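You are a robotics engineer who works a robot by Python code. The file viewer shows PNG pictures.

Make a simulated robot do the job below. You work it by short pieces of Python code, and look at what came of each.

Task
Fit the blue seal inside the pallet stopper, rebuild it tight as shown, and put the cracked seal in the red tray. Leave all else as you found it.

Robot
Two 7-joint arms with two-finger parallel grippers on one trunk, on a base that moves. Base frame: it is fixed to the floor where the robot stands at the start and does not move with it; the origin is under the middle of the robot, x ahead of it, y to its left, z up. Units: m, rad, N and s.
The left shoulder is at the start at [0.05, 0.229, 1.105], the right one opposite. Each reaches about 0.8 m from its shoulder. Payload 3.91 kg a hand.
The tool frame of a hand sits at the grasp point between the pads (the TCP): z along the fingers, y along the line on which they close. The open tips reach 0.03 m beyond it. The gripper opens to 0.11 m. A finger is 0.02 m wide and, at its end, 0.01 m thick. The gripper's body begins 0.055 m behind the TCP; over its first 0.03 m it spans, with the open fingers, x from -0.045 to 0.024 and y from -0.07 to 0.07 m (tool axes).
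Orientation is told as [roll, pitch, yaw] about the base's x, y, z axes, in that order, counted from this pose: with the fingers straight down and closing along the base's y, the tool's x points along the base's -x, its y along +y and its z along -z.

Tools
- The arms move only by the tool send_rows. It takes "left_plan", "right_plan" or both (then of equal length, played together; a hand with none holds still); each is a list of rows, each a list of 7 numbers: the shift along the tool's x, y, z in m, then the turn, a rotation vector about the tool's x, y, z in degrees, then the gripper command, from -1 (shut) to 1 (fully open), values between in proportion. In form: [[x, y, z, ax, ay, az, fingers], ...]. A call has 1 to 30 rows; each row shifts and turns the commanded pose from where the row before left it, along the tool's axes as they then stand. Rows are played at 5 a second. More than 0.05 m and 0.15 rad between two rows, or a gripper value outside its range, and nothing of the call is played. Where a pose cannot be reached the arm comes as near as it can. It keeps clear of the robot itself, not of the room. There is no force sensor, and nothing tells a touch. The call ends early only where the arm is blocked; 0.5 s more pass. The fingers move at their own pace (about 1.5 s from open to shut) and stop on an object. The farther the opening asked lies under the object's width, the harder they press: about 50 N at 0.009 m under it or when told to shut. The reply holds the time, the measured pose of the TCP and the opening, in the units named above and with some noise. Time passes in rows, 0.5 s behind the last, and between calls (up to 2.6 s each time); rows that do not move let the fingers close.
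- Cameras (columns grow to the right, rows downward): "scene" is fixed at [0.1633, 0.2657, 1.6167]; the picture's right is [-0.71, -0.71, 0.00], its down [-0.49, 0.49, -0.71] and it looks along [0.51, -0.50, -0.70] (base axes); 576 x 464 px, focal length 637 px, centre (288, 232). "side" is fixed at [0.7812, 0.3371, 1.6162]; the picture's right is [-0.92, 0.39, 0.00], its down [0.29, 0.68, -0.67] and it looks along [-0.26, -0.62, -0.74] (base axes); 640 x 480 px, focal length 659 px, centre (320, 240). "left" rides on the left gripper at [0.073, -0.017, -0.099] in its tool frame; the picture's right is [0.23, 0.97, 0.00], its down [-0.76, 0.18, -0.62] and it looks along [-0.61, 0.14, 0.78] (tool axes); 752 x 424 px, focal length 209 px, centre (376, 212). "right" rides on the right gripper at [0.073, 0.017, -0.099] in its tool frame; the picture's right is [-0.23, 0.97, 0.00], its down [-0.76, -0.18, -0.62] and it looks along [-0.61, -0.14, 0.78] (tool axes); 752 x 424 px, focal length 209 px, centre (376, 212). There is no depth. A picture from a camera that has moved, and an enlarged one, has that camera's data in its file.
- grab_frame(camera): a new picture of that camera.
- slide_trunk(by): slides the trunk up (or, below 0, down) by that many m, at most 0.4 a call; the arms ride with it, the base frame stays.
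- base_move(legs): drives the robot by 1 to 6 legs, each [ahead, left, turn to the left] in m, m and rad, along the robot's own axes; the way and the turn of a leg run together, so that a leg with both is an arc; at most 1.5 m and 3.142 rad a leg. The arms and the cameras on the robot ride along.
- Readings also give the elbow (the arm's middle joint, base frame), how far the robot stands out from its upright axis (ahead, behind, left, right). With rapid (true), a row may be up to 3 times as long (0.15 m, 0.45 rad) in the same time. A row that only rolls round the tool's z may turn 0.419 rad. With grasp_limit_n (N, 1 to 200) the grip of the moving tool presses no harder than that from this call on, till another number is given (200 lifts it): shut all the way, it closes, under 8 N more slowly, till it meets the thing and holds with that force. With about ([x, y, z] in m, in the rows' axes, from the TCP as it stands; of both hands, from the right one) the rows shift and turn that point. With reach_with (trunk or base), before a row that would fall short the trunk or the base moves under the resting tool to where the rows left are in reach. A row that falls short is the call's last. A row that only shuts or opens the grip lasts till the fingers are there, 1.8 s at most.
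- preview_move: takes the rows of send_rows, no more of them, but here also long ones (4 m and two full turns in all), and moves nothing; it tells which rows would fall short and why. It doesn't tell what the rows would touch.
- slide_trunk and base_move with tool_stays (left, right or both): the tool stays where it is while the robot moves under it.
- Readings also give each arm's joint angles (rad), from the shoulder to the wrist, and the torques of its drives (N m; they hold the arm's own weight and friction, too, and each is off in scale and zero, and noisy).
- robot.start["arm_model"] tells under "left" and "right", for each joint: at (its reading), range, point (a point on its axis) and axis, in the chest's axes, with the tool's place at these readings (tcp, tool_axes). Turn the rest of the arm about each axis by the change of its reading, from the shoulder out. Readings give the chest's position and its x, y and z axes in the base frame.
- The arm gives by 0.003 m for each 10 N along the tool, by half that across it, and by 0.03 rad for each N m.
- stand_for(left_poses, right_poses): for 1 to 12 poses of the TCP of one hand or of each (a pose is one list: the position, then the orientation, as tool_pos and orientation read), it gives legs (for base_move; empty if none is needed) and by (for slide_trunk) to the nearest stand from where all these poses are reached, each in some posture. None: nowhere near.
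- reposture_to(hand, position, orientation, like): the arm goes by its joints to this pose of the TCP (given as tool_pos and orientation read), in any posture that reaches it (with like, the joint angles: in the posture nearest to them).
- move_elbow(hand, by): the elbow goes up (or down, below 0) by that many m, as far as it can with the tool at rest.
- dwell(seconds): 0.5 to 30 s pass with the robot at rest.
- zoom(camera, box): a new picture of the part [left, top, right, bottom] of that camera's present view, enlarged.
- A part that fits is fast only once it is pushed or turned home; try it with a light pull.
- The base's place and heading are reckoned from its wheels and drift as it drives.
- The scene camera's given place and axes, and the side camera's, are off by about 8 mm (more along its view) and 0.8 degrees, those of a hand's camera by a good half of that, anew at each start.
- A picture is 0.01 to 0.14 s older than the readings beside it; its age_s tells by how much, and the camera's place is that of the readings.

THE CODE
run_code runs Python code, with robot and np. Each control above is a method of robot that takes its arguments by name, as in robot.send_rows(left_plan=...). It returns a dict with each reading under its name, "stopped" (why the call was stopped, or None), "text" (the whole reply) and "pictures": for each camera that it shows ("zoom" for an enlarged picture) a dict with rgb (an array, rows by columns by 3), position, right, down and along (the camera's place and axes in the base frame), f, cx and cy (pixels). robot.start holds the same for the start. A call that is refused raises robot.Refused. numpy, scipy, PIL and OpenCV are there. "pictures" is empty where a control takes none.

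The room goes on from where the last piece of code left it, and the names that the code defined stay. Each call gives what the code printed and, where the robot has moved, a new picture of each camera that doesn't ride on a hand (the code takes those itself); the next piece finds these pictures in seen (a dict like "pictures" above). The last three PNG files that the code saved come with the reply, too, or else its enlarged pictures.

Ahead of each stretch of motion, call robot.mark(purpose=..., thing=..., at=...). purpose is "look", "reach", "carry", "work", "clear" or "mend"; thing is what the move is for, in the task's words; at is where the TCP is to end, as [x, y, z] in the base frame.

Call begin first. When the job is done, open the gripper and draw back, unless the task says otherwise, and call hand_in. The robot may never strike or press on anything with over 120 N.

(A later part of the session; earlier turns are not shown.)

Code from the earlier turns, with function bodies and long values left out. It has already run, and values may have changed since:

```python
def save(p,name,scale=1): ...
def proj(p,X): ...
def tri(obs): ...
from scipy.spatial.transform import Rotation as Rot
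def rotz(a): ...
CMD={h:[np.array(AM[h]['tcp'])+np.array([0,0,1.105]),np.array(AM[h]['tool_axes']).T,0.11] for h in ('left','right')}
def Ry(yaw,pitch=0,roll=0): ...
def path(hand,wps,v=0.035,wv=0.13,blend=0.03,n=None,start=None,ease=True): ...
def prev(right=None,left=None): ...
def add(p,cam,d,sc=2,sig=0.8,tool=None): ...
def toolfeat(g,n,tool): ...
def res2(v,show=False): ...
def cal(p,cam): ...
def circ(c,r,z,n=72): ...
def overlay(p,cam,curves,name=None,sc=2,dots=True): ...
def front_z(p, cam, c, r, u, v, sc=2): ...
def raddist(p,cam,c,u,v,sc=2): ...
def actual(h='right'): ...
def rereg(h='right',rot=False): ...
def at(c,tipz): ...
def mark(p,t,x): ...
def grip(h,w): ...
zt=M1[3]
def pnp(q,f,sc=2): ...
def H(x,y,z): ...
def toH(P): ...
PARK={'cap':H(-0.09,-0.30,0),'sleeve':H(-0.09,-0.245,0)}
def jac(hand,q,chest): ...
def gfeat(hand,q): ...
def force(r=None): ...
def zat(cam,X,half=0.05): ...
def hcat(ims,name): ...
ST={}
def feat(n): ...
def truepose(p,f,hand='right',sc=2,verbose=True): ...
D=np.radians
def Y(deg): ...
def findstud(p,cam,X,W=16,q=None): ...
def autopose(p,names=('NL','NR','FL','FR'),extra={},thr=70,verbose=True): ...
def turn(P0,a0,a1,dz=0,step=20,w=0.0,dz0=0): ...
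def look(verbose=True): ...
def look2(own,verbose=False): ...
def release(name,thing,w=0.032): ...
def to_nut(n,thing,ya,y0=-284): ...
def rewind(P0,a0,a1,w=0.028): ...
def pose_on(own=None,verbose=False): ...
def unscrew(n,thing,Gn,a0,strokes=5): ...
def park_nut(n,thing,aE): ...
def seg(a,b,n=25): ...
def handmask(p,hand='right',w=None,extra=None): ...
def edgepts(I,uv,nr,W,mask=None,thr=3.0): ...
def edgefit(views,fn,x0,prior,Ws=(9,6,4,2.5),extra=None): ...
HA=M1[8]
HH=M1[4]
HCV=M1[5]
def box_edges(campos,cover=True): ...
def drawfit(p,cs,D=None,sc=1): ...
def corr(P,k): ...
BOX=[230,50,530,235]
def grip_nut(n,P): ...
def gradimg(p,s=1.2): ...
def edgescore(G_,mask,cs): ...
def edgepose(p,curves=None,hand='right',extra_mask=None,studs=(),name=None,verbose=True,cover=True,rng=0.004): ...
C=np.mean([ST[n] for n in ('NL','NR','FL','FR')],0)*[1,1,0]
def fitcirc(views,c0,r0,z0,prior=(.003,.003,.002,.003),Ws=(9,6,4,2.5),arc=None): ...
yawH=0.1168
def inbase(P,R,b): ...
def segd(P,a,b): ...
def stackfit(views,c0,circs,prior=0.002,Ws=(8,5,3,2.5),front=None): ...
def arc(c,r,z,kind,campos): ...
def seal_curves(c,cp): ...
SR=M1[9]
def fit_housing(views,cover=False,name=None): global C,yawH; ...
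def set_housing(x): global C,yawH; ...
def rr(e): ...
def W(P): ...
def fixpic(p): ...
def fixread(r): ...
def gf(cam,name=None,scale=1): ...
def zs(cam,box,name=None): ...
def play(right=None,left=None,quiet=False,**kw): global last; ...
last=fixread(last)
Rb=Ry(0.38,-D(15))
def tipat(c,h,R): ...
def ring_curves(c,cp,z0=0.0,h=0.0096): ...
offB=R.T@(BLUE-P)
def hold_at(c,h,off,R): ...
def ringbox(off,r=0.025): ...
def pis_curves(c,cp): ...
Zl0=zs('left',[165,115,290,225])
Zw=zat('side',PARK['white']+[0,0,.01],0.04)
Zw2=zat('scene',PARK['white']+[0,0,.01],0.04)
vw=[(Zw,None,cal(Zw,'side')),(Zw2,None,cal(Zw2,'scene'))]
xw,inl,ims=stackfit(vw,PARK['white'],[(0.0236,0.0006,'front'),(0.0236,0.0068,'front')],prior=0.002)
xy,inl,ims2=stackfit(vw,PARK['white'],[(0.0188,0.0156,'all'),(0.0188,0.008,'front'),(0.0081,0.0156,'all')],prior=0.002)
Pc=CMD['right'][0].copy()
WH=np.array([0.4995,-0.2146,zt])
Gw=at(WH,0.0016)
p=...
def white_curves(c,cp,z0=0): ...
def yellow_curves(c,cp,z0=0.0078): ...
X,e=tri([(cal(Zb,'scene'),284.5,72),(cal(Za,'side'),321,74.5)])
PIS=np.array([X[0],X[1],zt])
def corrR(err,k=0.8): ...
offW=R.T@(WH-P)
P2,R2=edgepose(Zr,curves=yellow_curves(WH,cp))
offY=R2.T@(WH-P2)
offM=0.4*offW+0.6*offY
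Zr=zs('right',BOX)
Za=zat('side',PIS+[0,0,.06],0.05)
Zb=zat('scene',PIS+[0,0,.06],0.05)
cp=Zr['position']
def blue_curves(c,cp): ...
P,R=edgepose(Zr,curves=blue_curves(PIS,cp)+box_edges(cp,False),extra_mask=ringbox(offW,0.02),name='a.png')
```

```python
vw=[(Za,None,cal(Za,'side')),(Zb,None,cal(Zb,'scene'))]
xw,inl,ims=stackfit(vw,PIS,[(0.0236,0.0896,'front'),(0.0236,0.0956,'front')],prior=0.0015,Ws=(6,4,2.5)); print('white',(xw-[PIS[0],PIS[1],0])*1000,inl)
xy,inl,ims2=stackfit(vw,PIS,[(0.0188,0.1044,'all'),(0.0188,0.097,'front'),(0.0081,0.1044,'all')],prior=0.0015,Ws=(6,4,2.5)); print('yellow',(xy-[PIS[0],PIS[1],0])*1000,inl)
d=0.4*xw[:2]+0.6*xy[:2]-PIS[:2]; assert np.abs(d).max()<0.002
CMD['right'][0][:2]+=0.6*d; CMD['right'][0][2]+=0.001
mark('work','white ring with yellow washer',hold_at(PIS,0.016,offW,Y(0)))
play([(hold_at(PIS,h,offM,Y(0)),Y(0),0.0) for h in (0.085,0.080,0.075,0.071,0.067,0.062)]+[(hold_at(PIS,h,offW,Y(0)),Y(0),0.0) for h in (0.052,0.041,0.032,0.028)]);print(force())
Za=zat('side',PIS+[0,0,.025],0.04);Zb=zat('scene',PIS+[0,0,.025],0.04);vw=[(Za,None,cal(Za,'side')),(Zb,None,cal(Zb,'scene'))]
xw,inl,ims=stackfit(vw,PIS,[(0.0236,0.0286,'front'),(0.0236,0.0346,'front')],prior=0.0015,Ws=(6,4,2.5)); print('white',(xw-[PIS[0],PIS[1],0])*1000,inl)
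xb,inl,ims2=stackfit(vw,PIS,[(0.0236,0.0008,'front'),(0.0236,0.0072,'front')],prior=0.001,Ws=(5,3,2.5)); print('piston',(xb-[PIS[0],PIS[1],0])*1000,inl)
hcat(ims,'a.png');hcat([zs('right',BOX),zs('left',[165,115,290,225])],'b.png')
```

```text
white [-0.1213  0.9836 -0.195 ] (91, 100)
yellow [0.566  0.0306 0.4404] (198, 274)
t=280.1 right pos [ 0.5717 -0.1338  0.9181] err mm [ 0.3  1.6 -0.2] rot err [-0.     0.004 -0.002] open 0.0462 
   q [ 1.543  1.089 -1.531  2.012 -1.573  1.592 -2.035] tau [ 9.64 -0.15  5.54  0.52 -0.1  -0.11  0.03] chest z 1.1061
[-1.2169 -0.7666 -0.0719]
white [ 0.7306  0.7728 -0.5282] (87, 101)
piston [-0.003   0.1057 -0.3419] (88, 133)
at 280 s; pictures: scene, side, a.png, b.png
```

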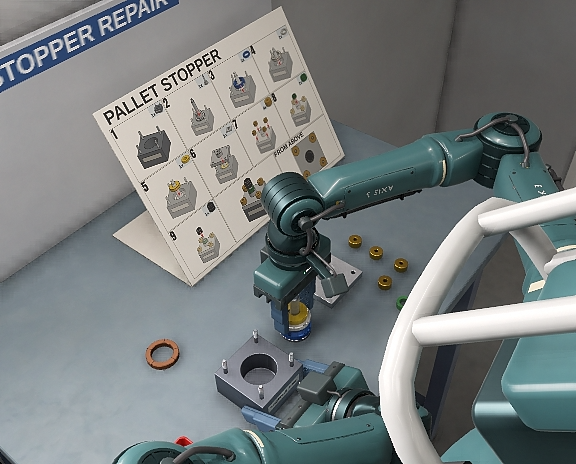

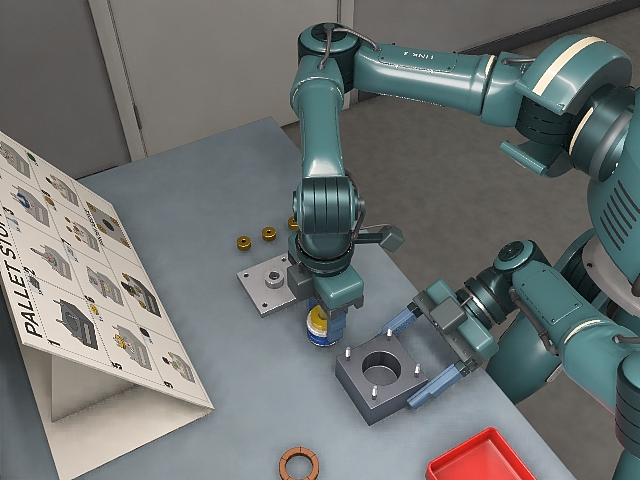

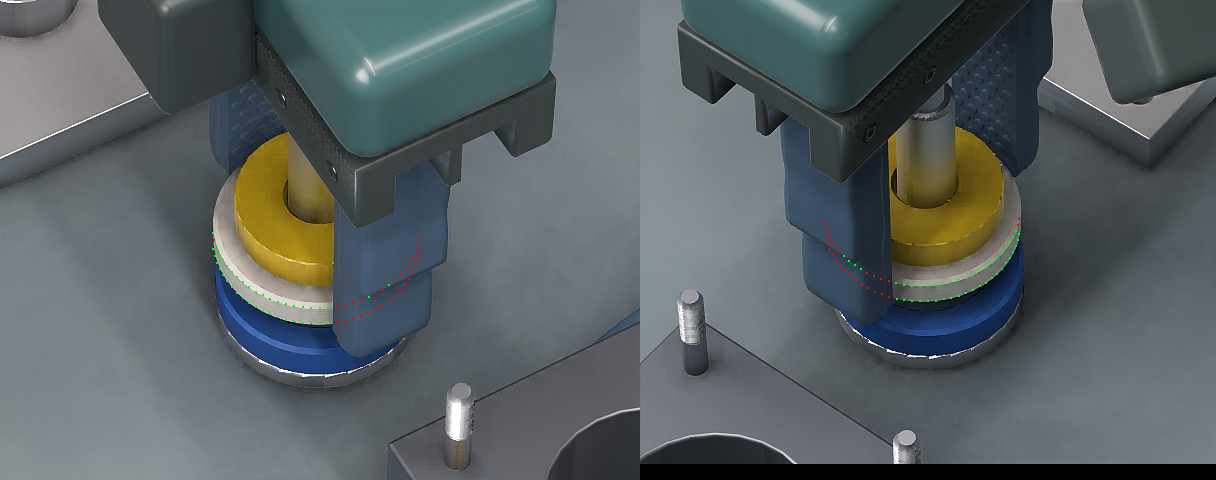

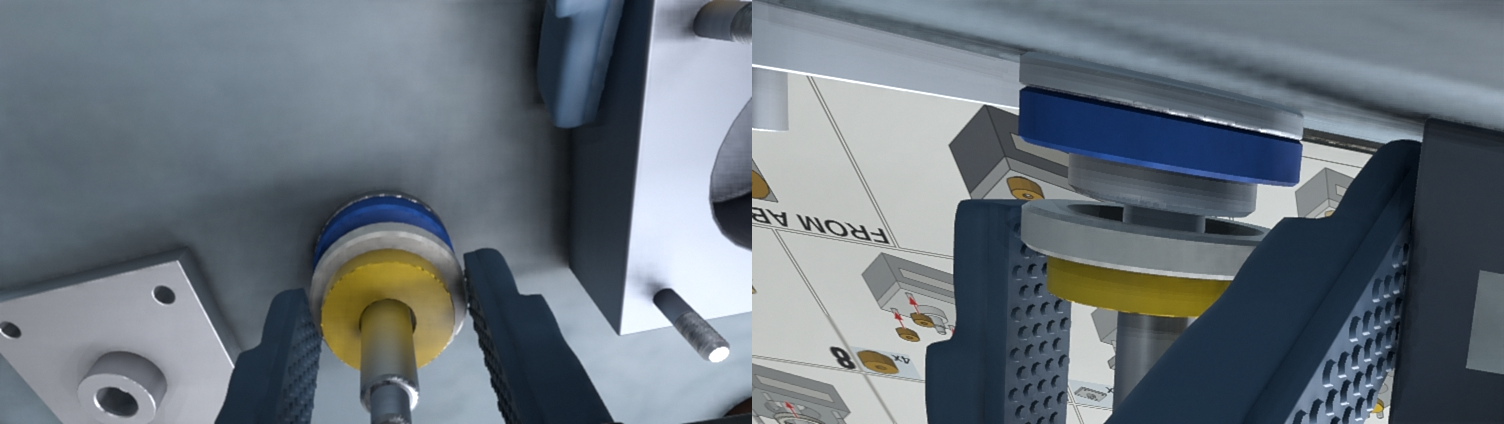

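```python
CMD['right'][0]+=0.8*np.array([0.0007,0.0007,-0.0003])
play([(hold_at(PIS,h,offW,Y(0)),Y(0),0.0) for h in (0.026,0.0235,0.0205,0.0175,0.0155,0.0147)]);print(force())
Za=zat('side',PIS+[0,0,.025],0.04);Zb=zat('scene',PIS+[0,0,.025],0.04);vw=[(Za,None,cal(Za,'side')),(Zb,None,cal(Zb,'scene'))]
for nm,cs in (('white',[(0.0236,0.0168,'front'),(0.0236,0.023,'front')]),('yellow',[(0.0188,0.032,'all'),(0.0188,0.0243,'front')]),('flange',[(0.0236,0.0008,'front')])):
    xw,inl,ims=stackfit(vw,PIS,cs,prior=0.001,Ws=(4,2.5)); print(nm,(xw-[PIS[0],PIS[1],0])*1000,inl)
hcat([zs('right',BOX),zs('left',[165,115,290,225])],'b.png')
```

```text
t=281.6 right pos [ 0.5706 -0.1345  0.9077] err mm [-0.8  0.9  2.7] rot err [-0.     0.004 -0.002] open 0.0462 
   q [ 1.52   1.091 -1.541  2.014 -1.595  1.569 -2.033] tau [ 7.71  0.2   4.53  0.88 -0.18 -0.39 -0.02] chest z 1.1061
[ 0.1294 -0.6233  3.6987]
white [ 0.2082  0.8195 -0.1999] (92, 102)
yellow [ 0.3704  0.2463 -0.5506] (107, 134)
flange [0.0875 0.8356 0.7868] (37, 54)
at 282 s; pictures: scene, side, b.png
```

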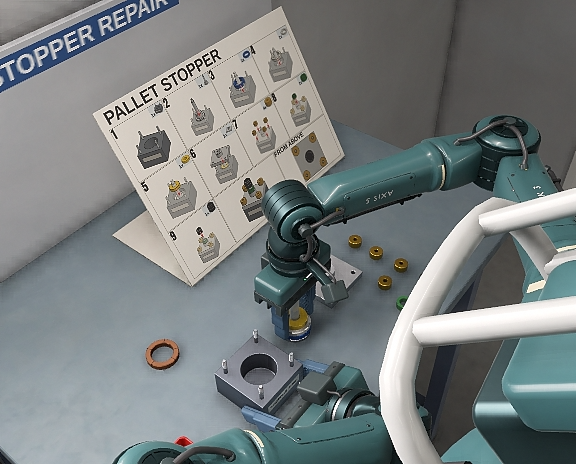

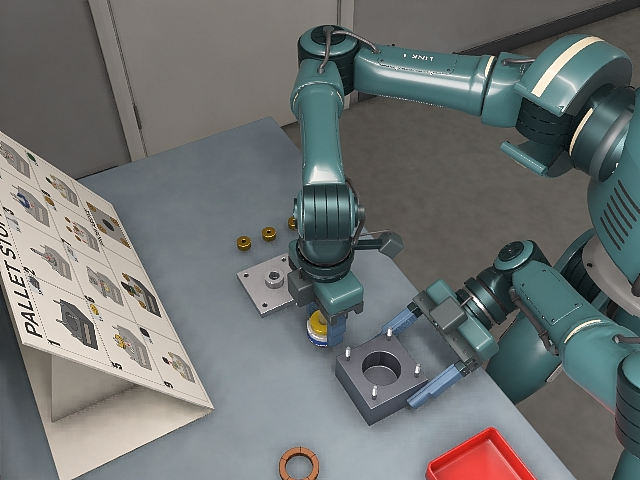

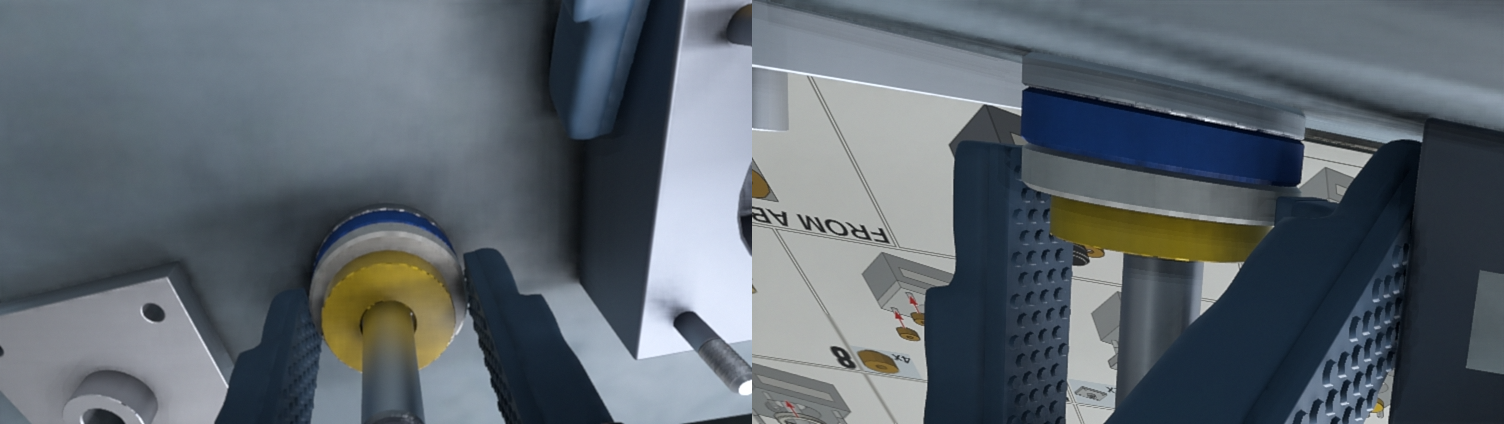

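```python
Pc=CMD['right'][0].copy(); PIS=np.array([0.5714,-0.135,zt]); G=at(PIS,0.054)
mark('reach','piston',G)
play([(Pc,Y(0),0.054),(Pc+[0,0,0.008],Y(0),0.054),(at(PIS,0.038),Y(0),0.05),(at(PIS,0.049),Y(0),0.036),(G,Y(0),0.024)],quiet=True)
def stack_curves(c,cp,z0=0): return [arc(c,.0236,zt+z0+.023,'wide',cp),arc(c,.0236,zt+z0+.0164,'front',cp),arc(c,.0236,zt+z0+.0072,'front',cp)]
Zr=zs('right',BOX);cp=Zr['position'];P,R=edgepose(Zr,curves=stack_curves(PIS,cp)+box_edges(cp,False),name='a.png')
assert np.abs(P-G).max()<0.0025
corr(P,0.7)
play([(G,Y(0),0.019),(G,Y(0),0.0)],grasp_limit_n=200)
Za=zat('side',PIS+[0,0,.025],0.04);Zb=zat('scene',PIS+[0,0,.025],0.04);vw=[(Za,None,cal(Za,'side')),(Zb,None,cal(Zb,'scene'))]
xp,inl,ims=stackfit(vw,PIS,[(0.0236,0.0008,'front'),(0.0236,0.0072,'front'),(0.0236,0.0168,'front')],prior=0.001,Ws=(4,2.5)); print('piston',(xp-[PIS[0],PIS[1],0])*1000,inl)
Zr=zs('right',BOX);cp=Zr['position'];P,R=edgepose(Zr,curves=stack_curves(PIS,cp));offP=R.T@(PIS-P);print(offP)
mark('carry','piston',hold_at(C,0.011,offP,Y(0)))
play(path('right',[(hold_at(PIS,0.05,offP,Y(0)),None,0.0),(hold_at(PIS,0.088,offP,Y(0))+[-0.003,0.012,0],None,0.0),(hold_at(C,0.086,offP,Y(0)),None,0.0),(hold_at(C,0.052,offP,Y(0)),None,0.0)],v=[0.018,0.02,0.022,0.011],blend=0.012))
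Za=zat('side',C+[0,0,zt+.055],0.05);Zb=zat('scene',C+[0,0,zt+.055],0.05);vw=[(Za,None,cal(Za,'side')),(Zb,None,cal(Zb,'scene'))]
xh=fit_housing(vw)
xp,inl,ims=stackfit(vw,C,[(0.0236,0.0528,'front'),(0.0236,0.0592,'front'),(0.0236,0.0688,'front'),(0.0236,0.075,'wide' if 0 else 'front')],prior=0.002,Ws=(8,5,3,2.5)); print('piston-bore',(xp-[xh[0],xh[1],0])*1000,inl); hcat(ims,'b.png')
Zr=zs('right',BOX);cp=Zr['position'];P,R=edgepose(Zr,cover=False,name='c.png');print('by hand cam',(P+R@offP-C-[0,0,zt])*1000)
```

```text
true [ 0.571  -0.1359  0.9443] true-CMD [-0.4 -0.9  1.4] true-read [ 0.9 -0.3  1.6] rot [ 0.004 -0.002 -0.002] inl (144, 177) []
t=284.4 right pos [ 0.5719 -0.1354  0.9431] err mm [ 0.5 -0.4  0.2] rot err [ 0.002 -0.002 -0.002] open 0.0128 
   q [ 1.578  1.089 -1.491  2.012 -1.532  1.644 -2.033] tau [ 9.05 -0.09  4.69  0.28 -0.12 -0.27 -0.01] chest z 1.1061
piston [ 0.541   0.6866 -0.2262] (173, 214)
true [ 0.5716 -0.1357  0.9423] true-CMD [ 0.2 -0.7 -0.6] true-read [-0.3 -0.3 -0.8] rot [ 0.003 -0.002 -0.001] inl (108, 118) []
[0.0003 0.0005 0.0834]
t=288.4 right pos [ 0.5375 -0.0309  0.9957] err mm [-1.   1.6  1.4] rot err [ 0.004 -0.004 -0.002] open 0.0128 
   q [ 1.689  0.773 -1.454  1.976 -1.415  1.716 -1.74 ] tau [11.94 -1.02  5.94 -0.39 -0.05  0.   -0.02] chest z 1.1069
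housing [ 0.5373 -0.0328  0.1141  0.0006 -0.0013  0.0029] (232, 311)
piston-bore [1.0229 1.5776 0.5116] (229, 286)
true [ 0.5388 -0.0314  0.9961] true-CMD [0.3 1.2 1.8] true-read [ 1.3 -0.5  0.4] rot [ 0.005 -0.003 -0.003] inl (75, 99) []
by hand cam [ 0.5111  1.6361 53.7724]
at 288 s; pictures: scene, side, a.png, b.png, c.png
```

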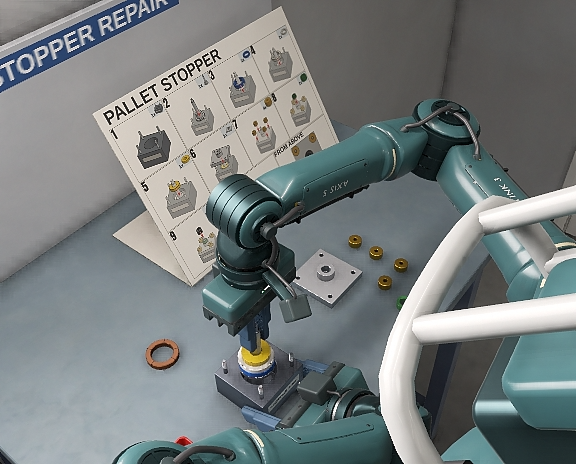

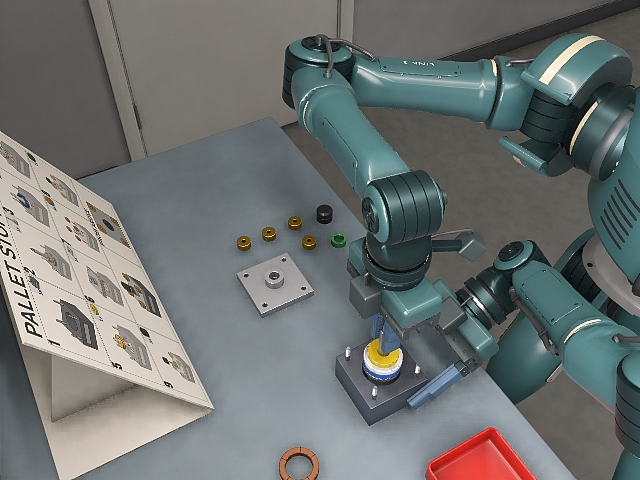

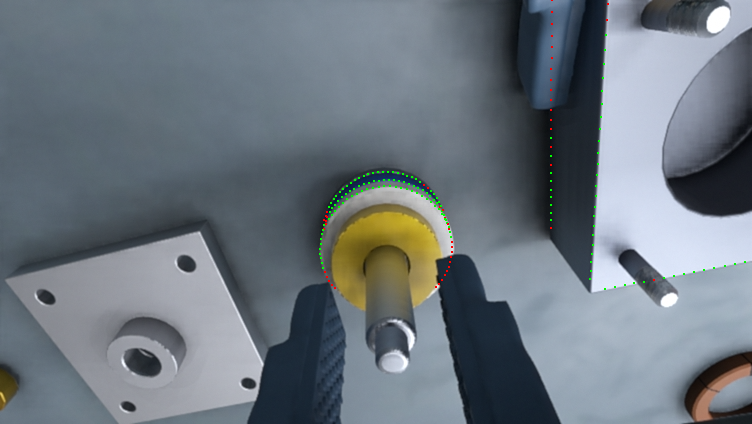

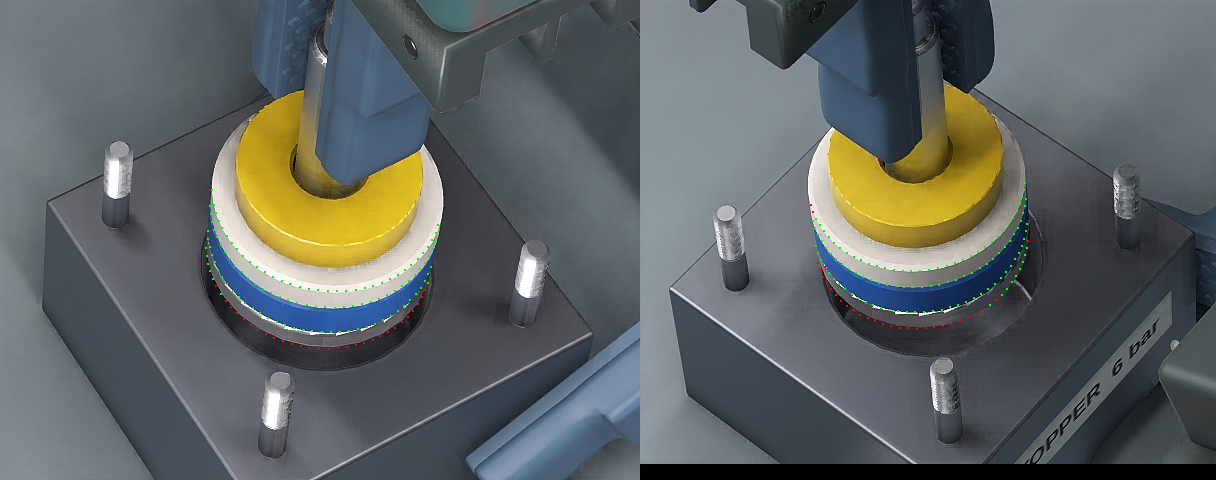

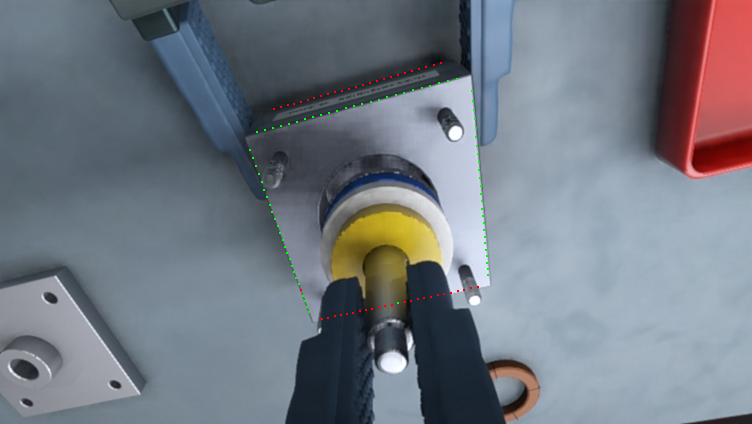

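```python
CMD['right'][0]+=np.array([0.0007,0.0016,0.001])
play([(hold_at(C,h,offP,Y(0)),Y(0),0.0) for h in (0.0495,0.047)],quiet=True)
Za=zat('side',C+[0,0,zt+.055],0.05);Zb=zat('scene',C+[0,0,zt+.055],0.05);vw=[(Za,None,cal(Za,'side')),(Zb,None,cal(Zb,'scene'))]
xh=fit_housing(vw)
xp,inl,ims=stackfit(vw,C,[(0.0236,0.0542,'front'),(0.0236,0.0638,'front'),(0.0236,0.070,'front')],prior=0.002,Ws=(6,4,2.5)); d1=(xp-[xh[0],xh[1],0]);print('piston-bore',d1*1000,inl)
Zr=zs('right',BOX);P,R=edgepose(Zr,cover=False);d2=P+R@offP-C;print('by hand cam',(d2-[0,0,zt])*1000)
d=(d1[:2]+d2[:2])/2; assert np.abs(d).max()<0.0013
CMD['right'][0][:2]+=0.6*d; f0=force()
mark('work','piston',hold_at(C,0.011,offP,Y(0)))
play([(hold_at(C,h,offP,Y(0)),Y(0),0.0) for h in (0.045,0.0425,0.040,0.037)],quiet=True); print(f0,force(),last['right_tool_pos']-CMD['right'][0])
assert force()[2]<4
play([(hold_at(C,h,offP,Y(0)),Y(0),0.0) for h in (0.034,0.030,0.026,0.022)],quiet=True); print(force(),last['right_tool_pos']-CMD['right'][0])
hcat([zs('right',BOX),zat('side',C+[0,0,zt+.045],0.04)],'a.png')
```

```text
housing [ 0.5374 -0.0325  0.1154  0.0005  0.0044  0.0007] (246, 313)
piston-bore [ 0.9031 -0.2752 -1.3735] (210, 216)
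true [ 0.539  -0.0328  0.9888] true-CMD [ 0.5 -0.2 -0.5] true-read [ 0.5  1.4 -0.2] rot [ 0.004 -0.002 -0.002] inl (72, 96) []
by hand cam [ 0.6769  0.1208 46.4745]
[ 1.1001 -1.367  -2.7908] [-0.5819 -1.3665 -1.5628] [-0.0009 -0.0009 -0.0023]
[-0.4834 -1.2514 -0.092 ] [-0.002  -0.0002 -0.0002]
at 291 s; pictures: scene, side, a.png
```

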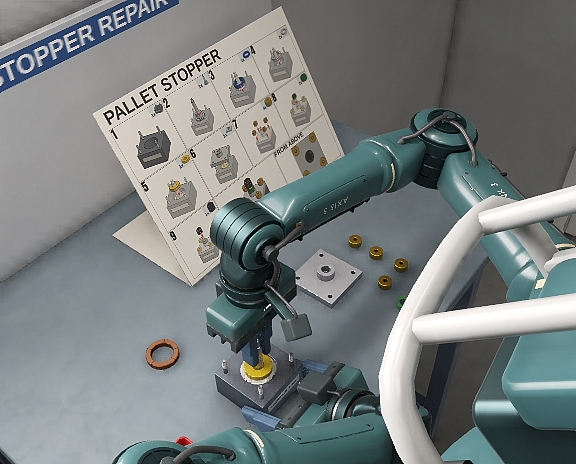

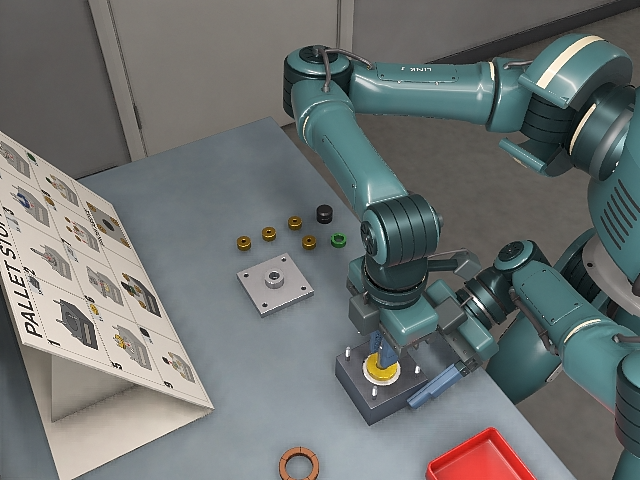

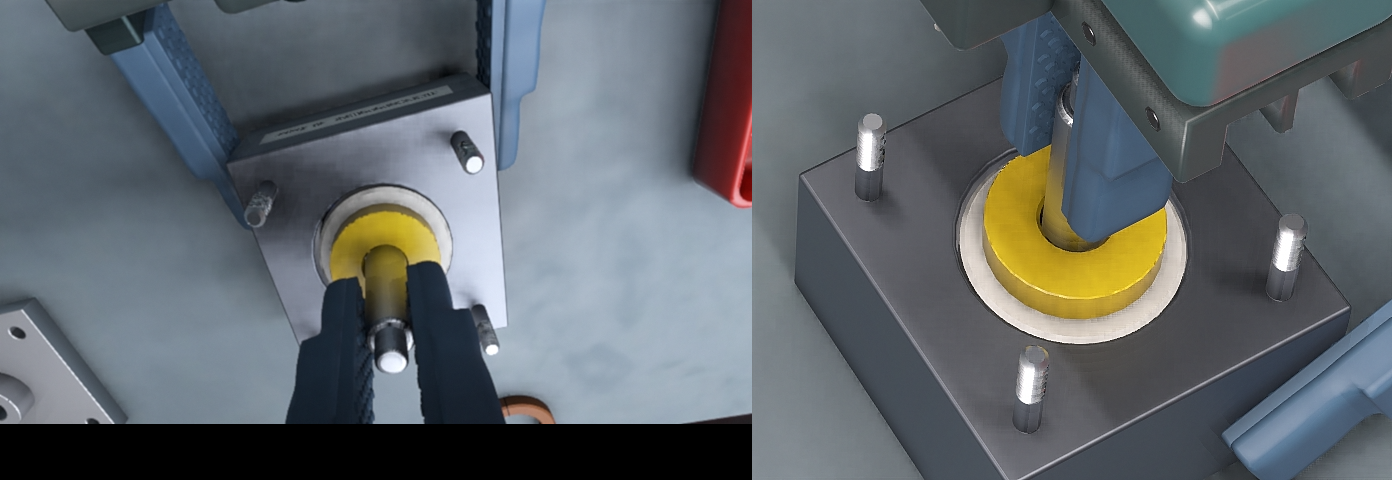

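```python
play([(hold_at(C,h,offP,Y(0)),Y(0),0.0) for h in (0.018,0.014,0.011,0.0092)]); print(force())
Zr=zs('right',BOX);P,R=edgepose(Zr,cover=False);print('piston foot',toH(P+R@offP))
Za=zat('side',PARK['cover']+[0,0,.01],0.06);Zb=zat('scene',PARK['cover']+[0,0,.01],0.06);vw=[(Za,None,cal(Za,'side')),(Zb,None,cal(Zb,'scene'))]
CT=HCV-HH
def cover_curves(c,yaw,z0,cp):
    cs=[];k=[(-1,-1),(1,-1),(1,1),(-1,1)];R_=rotz(yaw);o=np.array([c[0],c[1],z0]);T=lambda *v:o+R_@np.array(v);h=R_.T@(cp-o)
    for i in range(4):
        a=np.array(k[i])*HA;b=np.array(k[(i+1)%4])*HA
        cs.append(seg(T(*a,CT),T(*b,CT)))
        if ((a+b)/2/HA)@h[:2]>HA+0.004: cs.append(seg(T(*a,0),T(*b,0)))
        cs.append(circ(T(*(np.array(k[i])*SR),0),0.0036,z0+CT,16))
    return cs
fn=lambda x,i:[proj(vw[i][2],c) for c in cover_curves(x[:2],x[2],zt+x[3],vw[i][2]['position'])]
xc,inl,D_=edgefit([(v[0],None) for v in vw],fn,np.r_[PARK['cover'][:2],0.112,0],np.array([.003,.003,.01,.0005]),Ws=(10,7,4,2.5));print(xc,inl)
hcat([drawfit(v[0],fn(xc,i),D_[i]) for i,v in enumerate(vw)],'a.png')
```

```text
t=292.5 right pos [ 0.5375 -0.032   0.9525] err mm [-1.   0.5  1. ] rot err [ 0.002 -0.004 -0.002] open 0.0128 
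   q [ 1.653  0.787 -1.531  2.002 -1.48   1.632 -1.737] tau [ 8.93 -0.38  4.56  0.15 -0.2  -0.38  0.03] chest z 1.1031
[-0.6729 -0.6846  4.991 ]
true [ 0.5377 -0.0318  0.9531] true-CMD [-0.8  0.7  1.5] true-read [0.2 0.2 0.6] rot [ 0.003 -0.004 -0.002] inl (80, 91) []
piston foot [-0.0004  0.001   0.0107]
[ 0.6054 -0.2387  0.1152 -0.001 ] (390, 423)
at 292 s; pictures: scene, side, a.png
```

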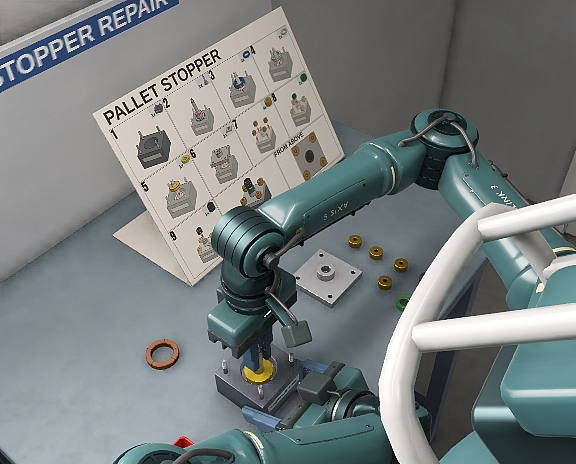

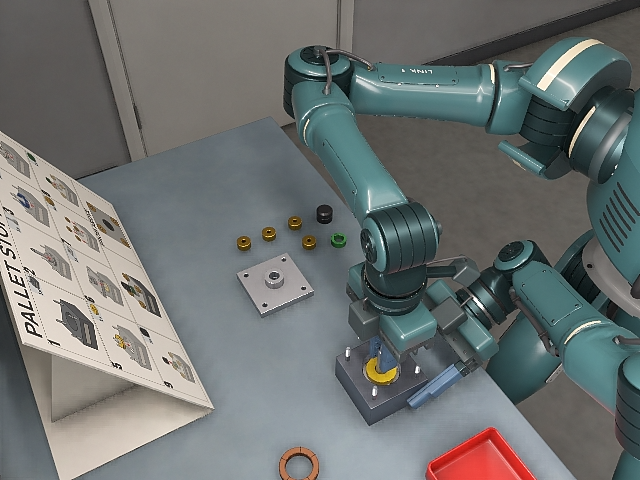

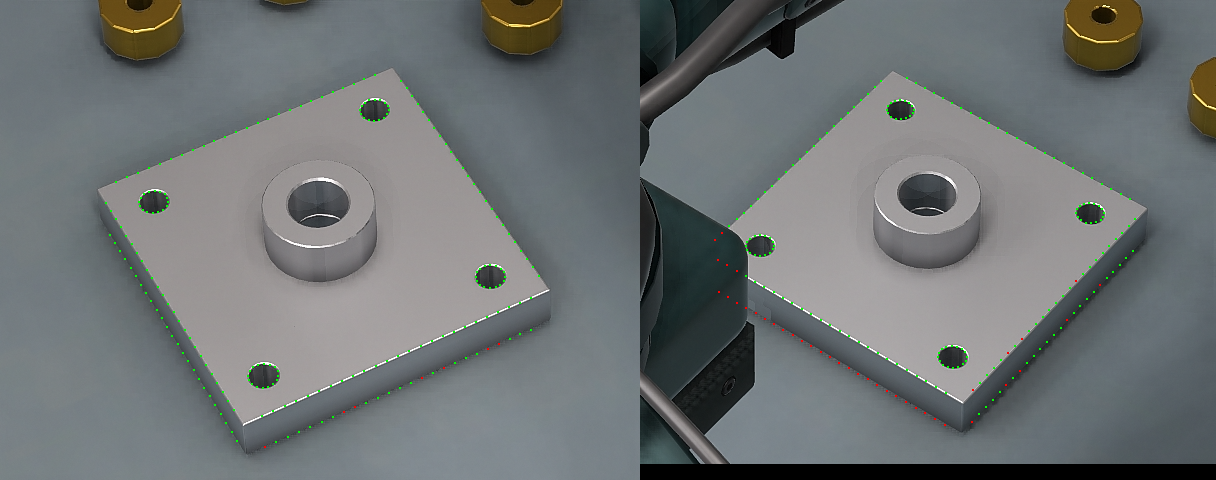

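```python
release('piston2','piston',w=0.028)
Pc=CMD['right'][0].copy(); CV=np.array([xc[0],xc[1],zt]); Rcv=Ry(xc[2]+0.001)
Gc=at(CV,0.0022); mark('reach','cover',Gc)
play(path('right',[(at(C,0.114),None,0.03),(at(CV,0.085)+[-0.012,0.05,0],Rcv,0.09),(at(CV,0.05),None,0.098),(at(CV,0.02),None,0.098)],v=[0.02,0.036,0.03,0.016],blend=0.015))
Zr=zs('right',BOX);cp=Zr['position'];P,R=edgepose(Zr,curves=cover_curves(CV,xc[2],zt-0.0007,cp),name='a.png')
Zsc=zs('scene',[210,320,310,410]); Zsd=zs('side',[325,320,435,410])
save(Zsc,'b.png',2);save(Zsd,'c.png',2)
```

```text
t=296.1 right pos [ 0.6041 -0.2373  0.9093] err mm [-1.3  1.4  0.4] rot err [ 0.002 -0.002 -0.   ] open 0.098 
   q [ 1.503  1.318 -1.518  1.897 -1.59   1.562 -2.384] tau [ 8.52  0.41  5.7   0.91 -0.03  0.06 -0.02] chest z 1.1067
true [ 0.6057 -0.2381  0.9077] true-CMD [ 0.3  0.6 -1.2] true-read [ 1.6 -0.8 -1.6] rot [ 0.002 -0.002 -0.   ] inl (170, 187) []
at 296 s; pictures: scene, side, a.png, b.png, c.png
```

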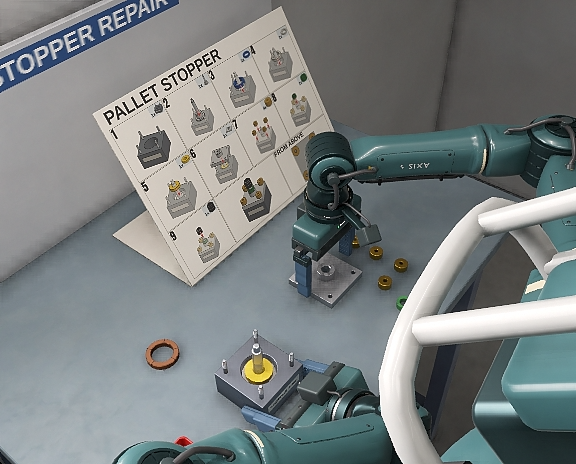

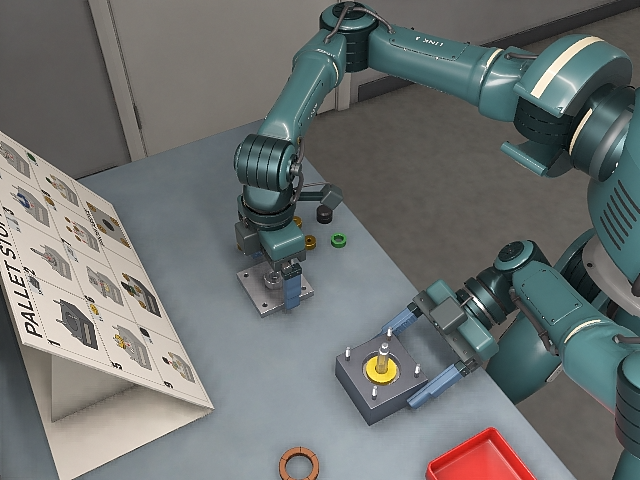

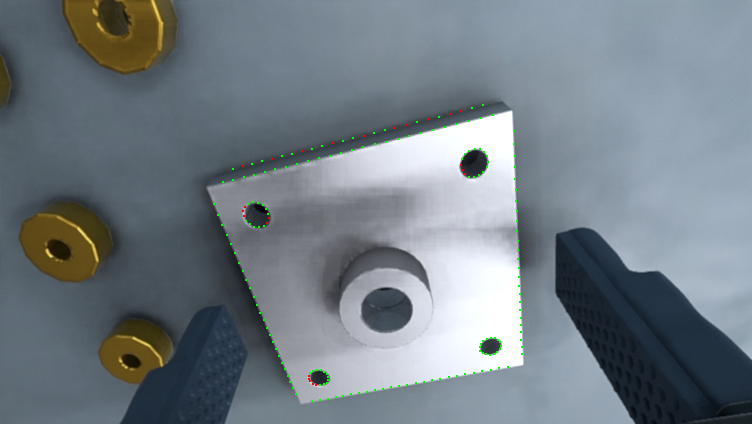

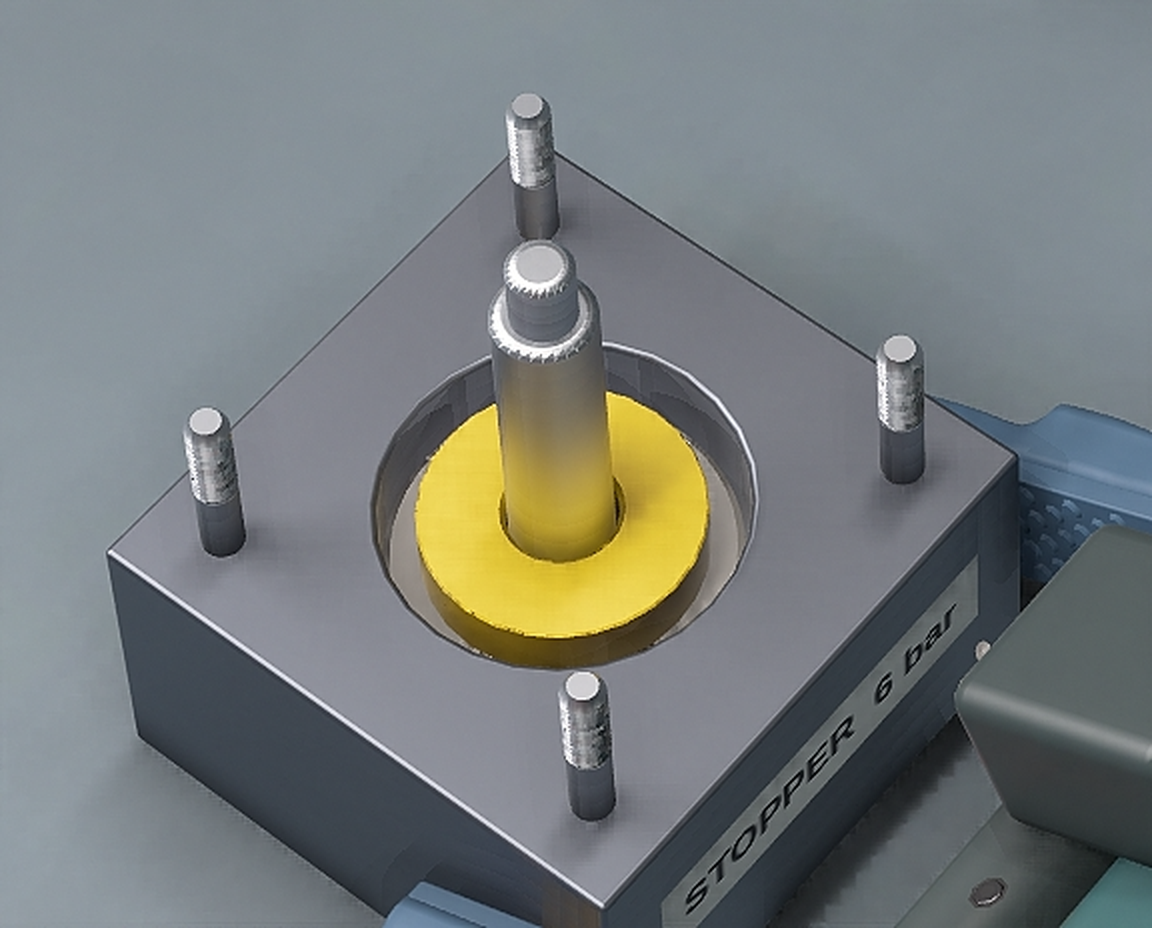

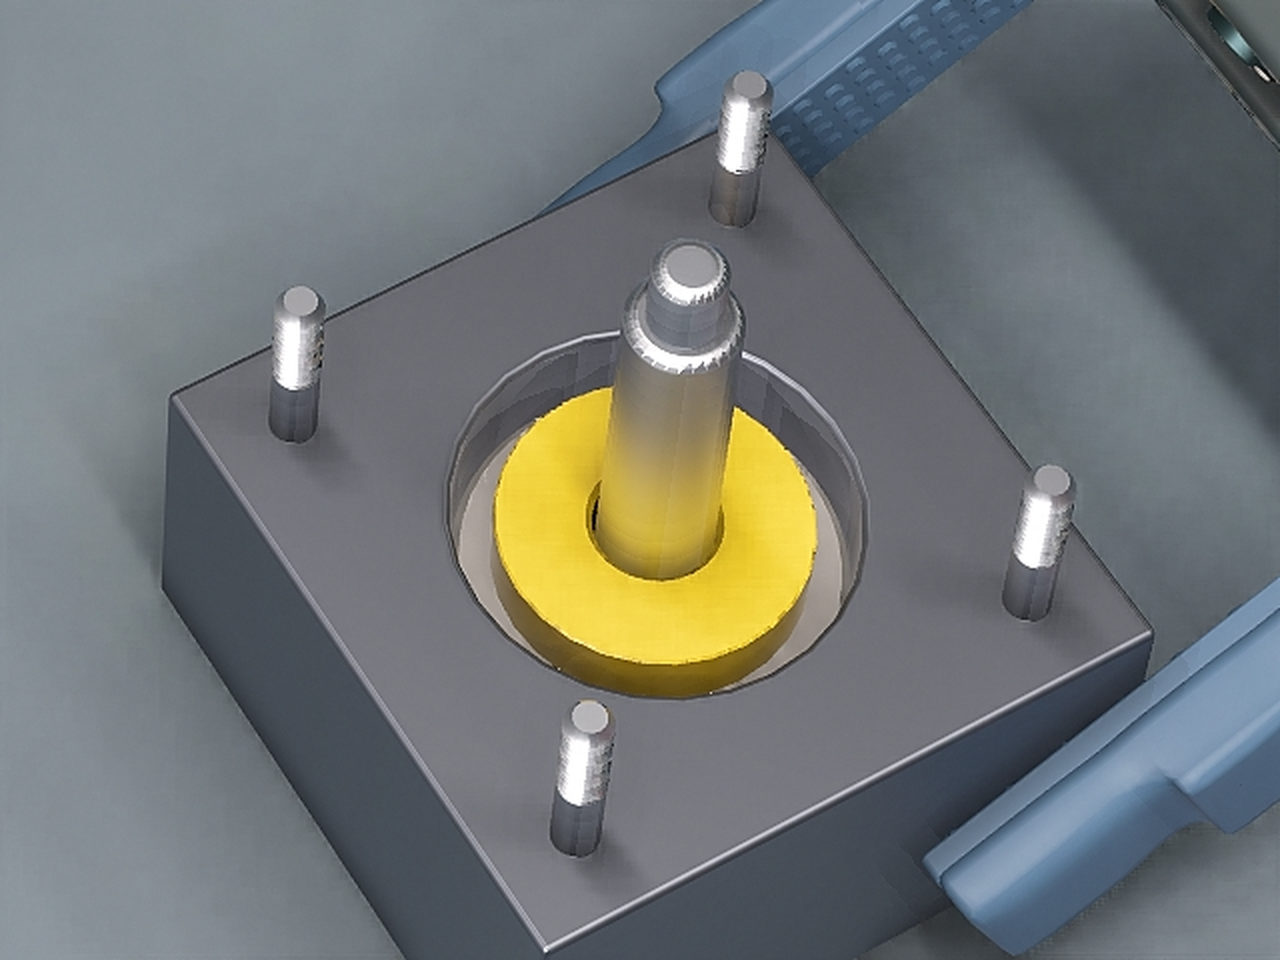

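```python
qa,qb=cal(Zsc,'scene'),cal(Zsd,'side')
for n,a,b in [('NL',(583,687),(1052,480)),('NR',(900,349),(749,85)),('FR',(528,106),(300,301)),('FL',(205,421),(590,717)),('rod',(540,263),(690,265))]:
    X,e=tri([(qa,a[0]/2,a[1]/2),(qb,b[0]/2,b[1]/2)]); ST[n]=X; print(n,X,X[2]-zt,e)
Cn=np.mean([ST[n] for n in ('NL','NR','FL','FR')],0); d=(ST['FL']+ST['FR']-ST['NL']-ST['NR']);d2=(ST['FL']+ST['NL']-ST['FR']-ST['NR']);yn=(np.arctan2(d[1],d[0])+np.arctan2(-d2[0],d2[1]))/2;print(Cn,yn,(ST['rod']-Cn)*1000)
set_housing([Cn[0],Cn[1],yn])
corr(P,0.6)
play(path('right',[(Gc,None,0.092)],v=0.007),quiet=True)
Zr=zs('right',BOX);cp=Zr['position'];P,R=edgepose(Zr,curves=cover_curves(CV,xc[2],zt-0.0007,cp)); assert np.abs(P-Gc).max()<0.002; corr(P,0.6)
play([(Gc,Rcv,0.089),(Gc,Rcv,0.0)])
Zr=zs('right',BOX);cp=Zr['position'];P,R=edgepose(Zr,curves=cover_curves(CV,xc[2],zt-0.0007,cp)); offC=R.T@(CV-P); print(offC)
mark('carry','cover',hold_at(C,0.043,offC,Y(0)))
play(path('right',[(hold_at(CV,0.05,offC,Rcv),None,0.0),(hold_at(CV,0.115,offC,Rcv)+[-0.015,0.06,0],None,0.0),(hold_at(C,0.116,offC,Y(0)),Y(0),0.0),(hold_at(C,0.1,offC,Y(0)),None,0.0)],v=[0.02,0.03,0.03,0.008],blend=0.014))
def cover_in_air(h,name=None):
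    X=C+[0,0,zt+h-0.015]; Za=zat('side',X,0.07);Zb=zat('scene',X,0.07);vw=[(Za,None,cal(Za,'side')),(Zb,None,cal(Zb,'scene'))]
    fn=lambda x,i:[proj(vw[i][2],c) for c in cover_curves(x[:2],x[2],zt+h-0.0007+x[3],vw[i][2]['position'])]
    x,inl,D_=edgefit([(v[0],None) for v in vw],fn,np.r_[C[:2],yawH,0],np.array([.002,.002,.01,.002]),Ws=(9,6,4,2.5));print('cover-housing',((x-[C[0],C[1],yawH,0])*1000).round(2),inl)
    if name: hcat([drawfit(v[0],fn(x,i),D_[i]) for i,v in enumerate(vw)],name)
    return x-[C[0],C[1],yawH,0]
dx=cover_in_air(0.1,'a.png')
Zr=zs('right',BOX); save(Zr,'b.png')
```

```text
NL [ 0.5029 -0.0056  0.9285] 0.06961452474013785 [0. 0.]
NR [ 0.51   -0.0673  0.9285] 0.06962376244972679 [0. 0.]
FR [ 0.5717 -0.0603  0.9285] 0.06964758632973678 [0. 0.]
FL [0.5647 0.0015 0.9288] 0.0699160878619377 [0.0001 0.0001]
rod [ 0.5375 -0.0325  0.9548] 0.09587565108996321 [0.0001 0.0001]
[ 0.5373 -0.0329  0.9286] 0.11417414954166355 [ 0.1794  0.3673 26.1752]
true [ 0.606  -0.2388  0.8896] true-CMD [ 0.6 -0.1 -1.5] true-read [ 1.3 -1.   0.5] rot [ 0.002 -0.002 -0.   ] inl (143, 162) []
t=298.6 right pos [ 0.6048 -0.2386  0.8912] err mm [-0.6  0.1  0.1] rot err [ 0.002 -0.002 -0.   ] open 0.0832 
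   q [ 1.466  1.318 -1.532  1.894 -1.616  1.518 -2.386] tau [8.11 0.33 5.65 0.23 0.08 0.17 0.05] chest z 1.1067
true [ 0.6057 -0.2389  0.8905] true-CMD [ 0.2 -0.2 -0.6] true-read [ 0.9 -0.3 -0.7] rot [ 0.002 -0.001 -0.   ] inl (138, 155) []
[0.0002 0.0002 0.0316]
t=301.7 right pos [ 0.5366 -0.032   0.9921] err mm [-1.   1.   1.6] rot err [ 0.    -0.002  0.001] open 0.0832 
   q [ 1.695  0.778 -1.466  1.983 -1.414  1.709 -1.744] tau [11.55 -0.24  5.78 -0.28 -0.05 -0.1  -0.02] chest z 1.1065
cover-housing [ 0.25 -0.28  2.97  0.84] (245, 309)
at 302 s; pictures: scene, side, a.png, b.png
```

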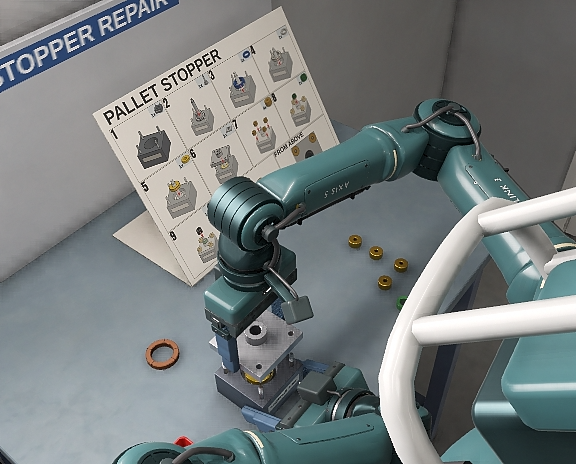

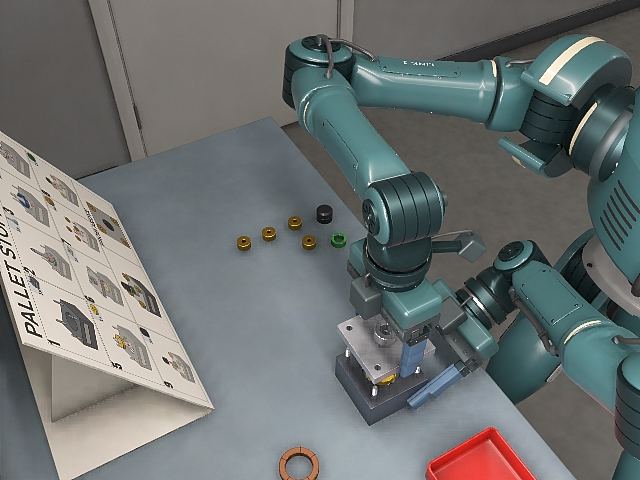

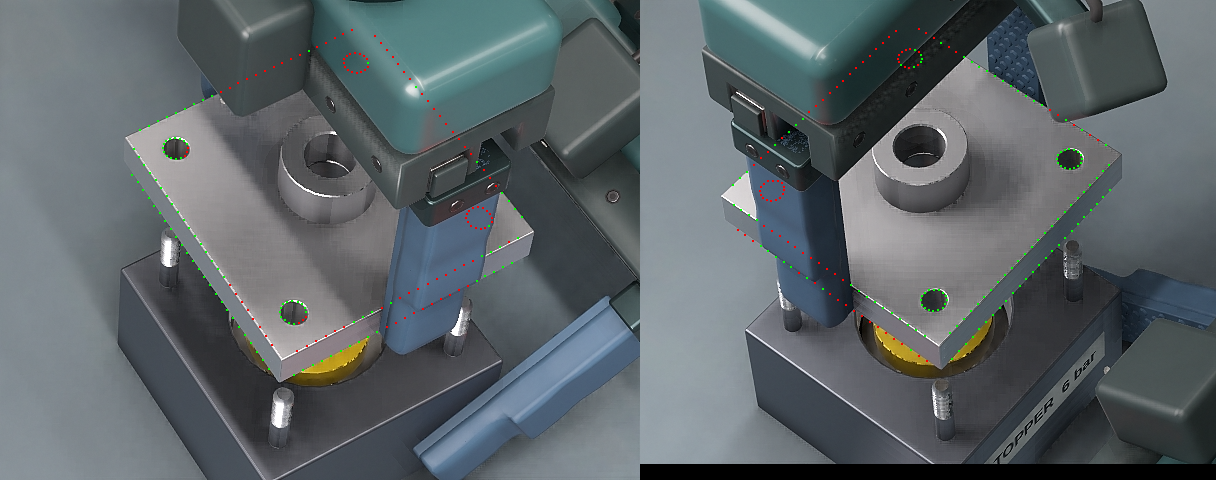

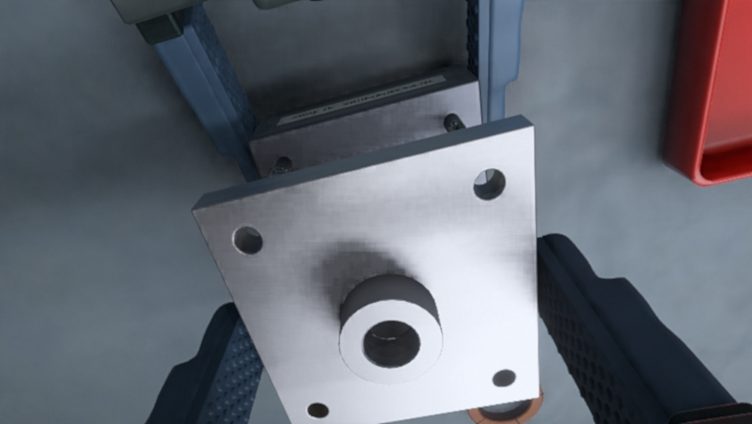

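```python
CMD['right'][0]+=np.array([0.0002,-0.0002,0.0006]); corrR([0,-0.002,0.002])
mark('work','cover',hold_at(C,0.043,offC,Y(0))); f0=force()
play([(hold_at(C,h,offC,Y(0)),Y(0),0.0) for h in (0.097,0.092,0.087,0.083,0.080,0.0765,0.0735)],quiet=True); print(f0,force())
dx=cover_in_air(0.0735)
assert np.abs(dx[:2]).max()<0.0015 and force()[2]<3
CMD['right'][0][:2]+=0.7*dx[:2]
play([(hold_at(C,h,offC,Y(0)),Y(0),0.0) for h in (0.0715,0.0695,0.067,0.064)],quiet=True); print(force())
dx=cover_in_air(0.064,'a.png'); save(zs('right',BOX),'b.png')
```

```text
[ 0.2031  0.7556 -1.6699] [ 0.1396  1.263  -2.1038]
cover-housing [-1.1  -0.21  0.47 -0.65] (282, 323)
[ 1.0022  1.2553 -2.5832]
cover-housing [ 0.17 -0.22  2.77 -1.16] (251, 313)
at 305 s; pictures: scene, side, a.png, b.png
```

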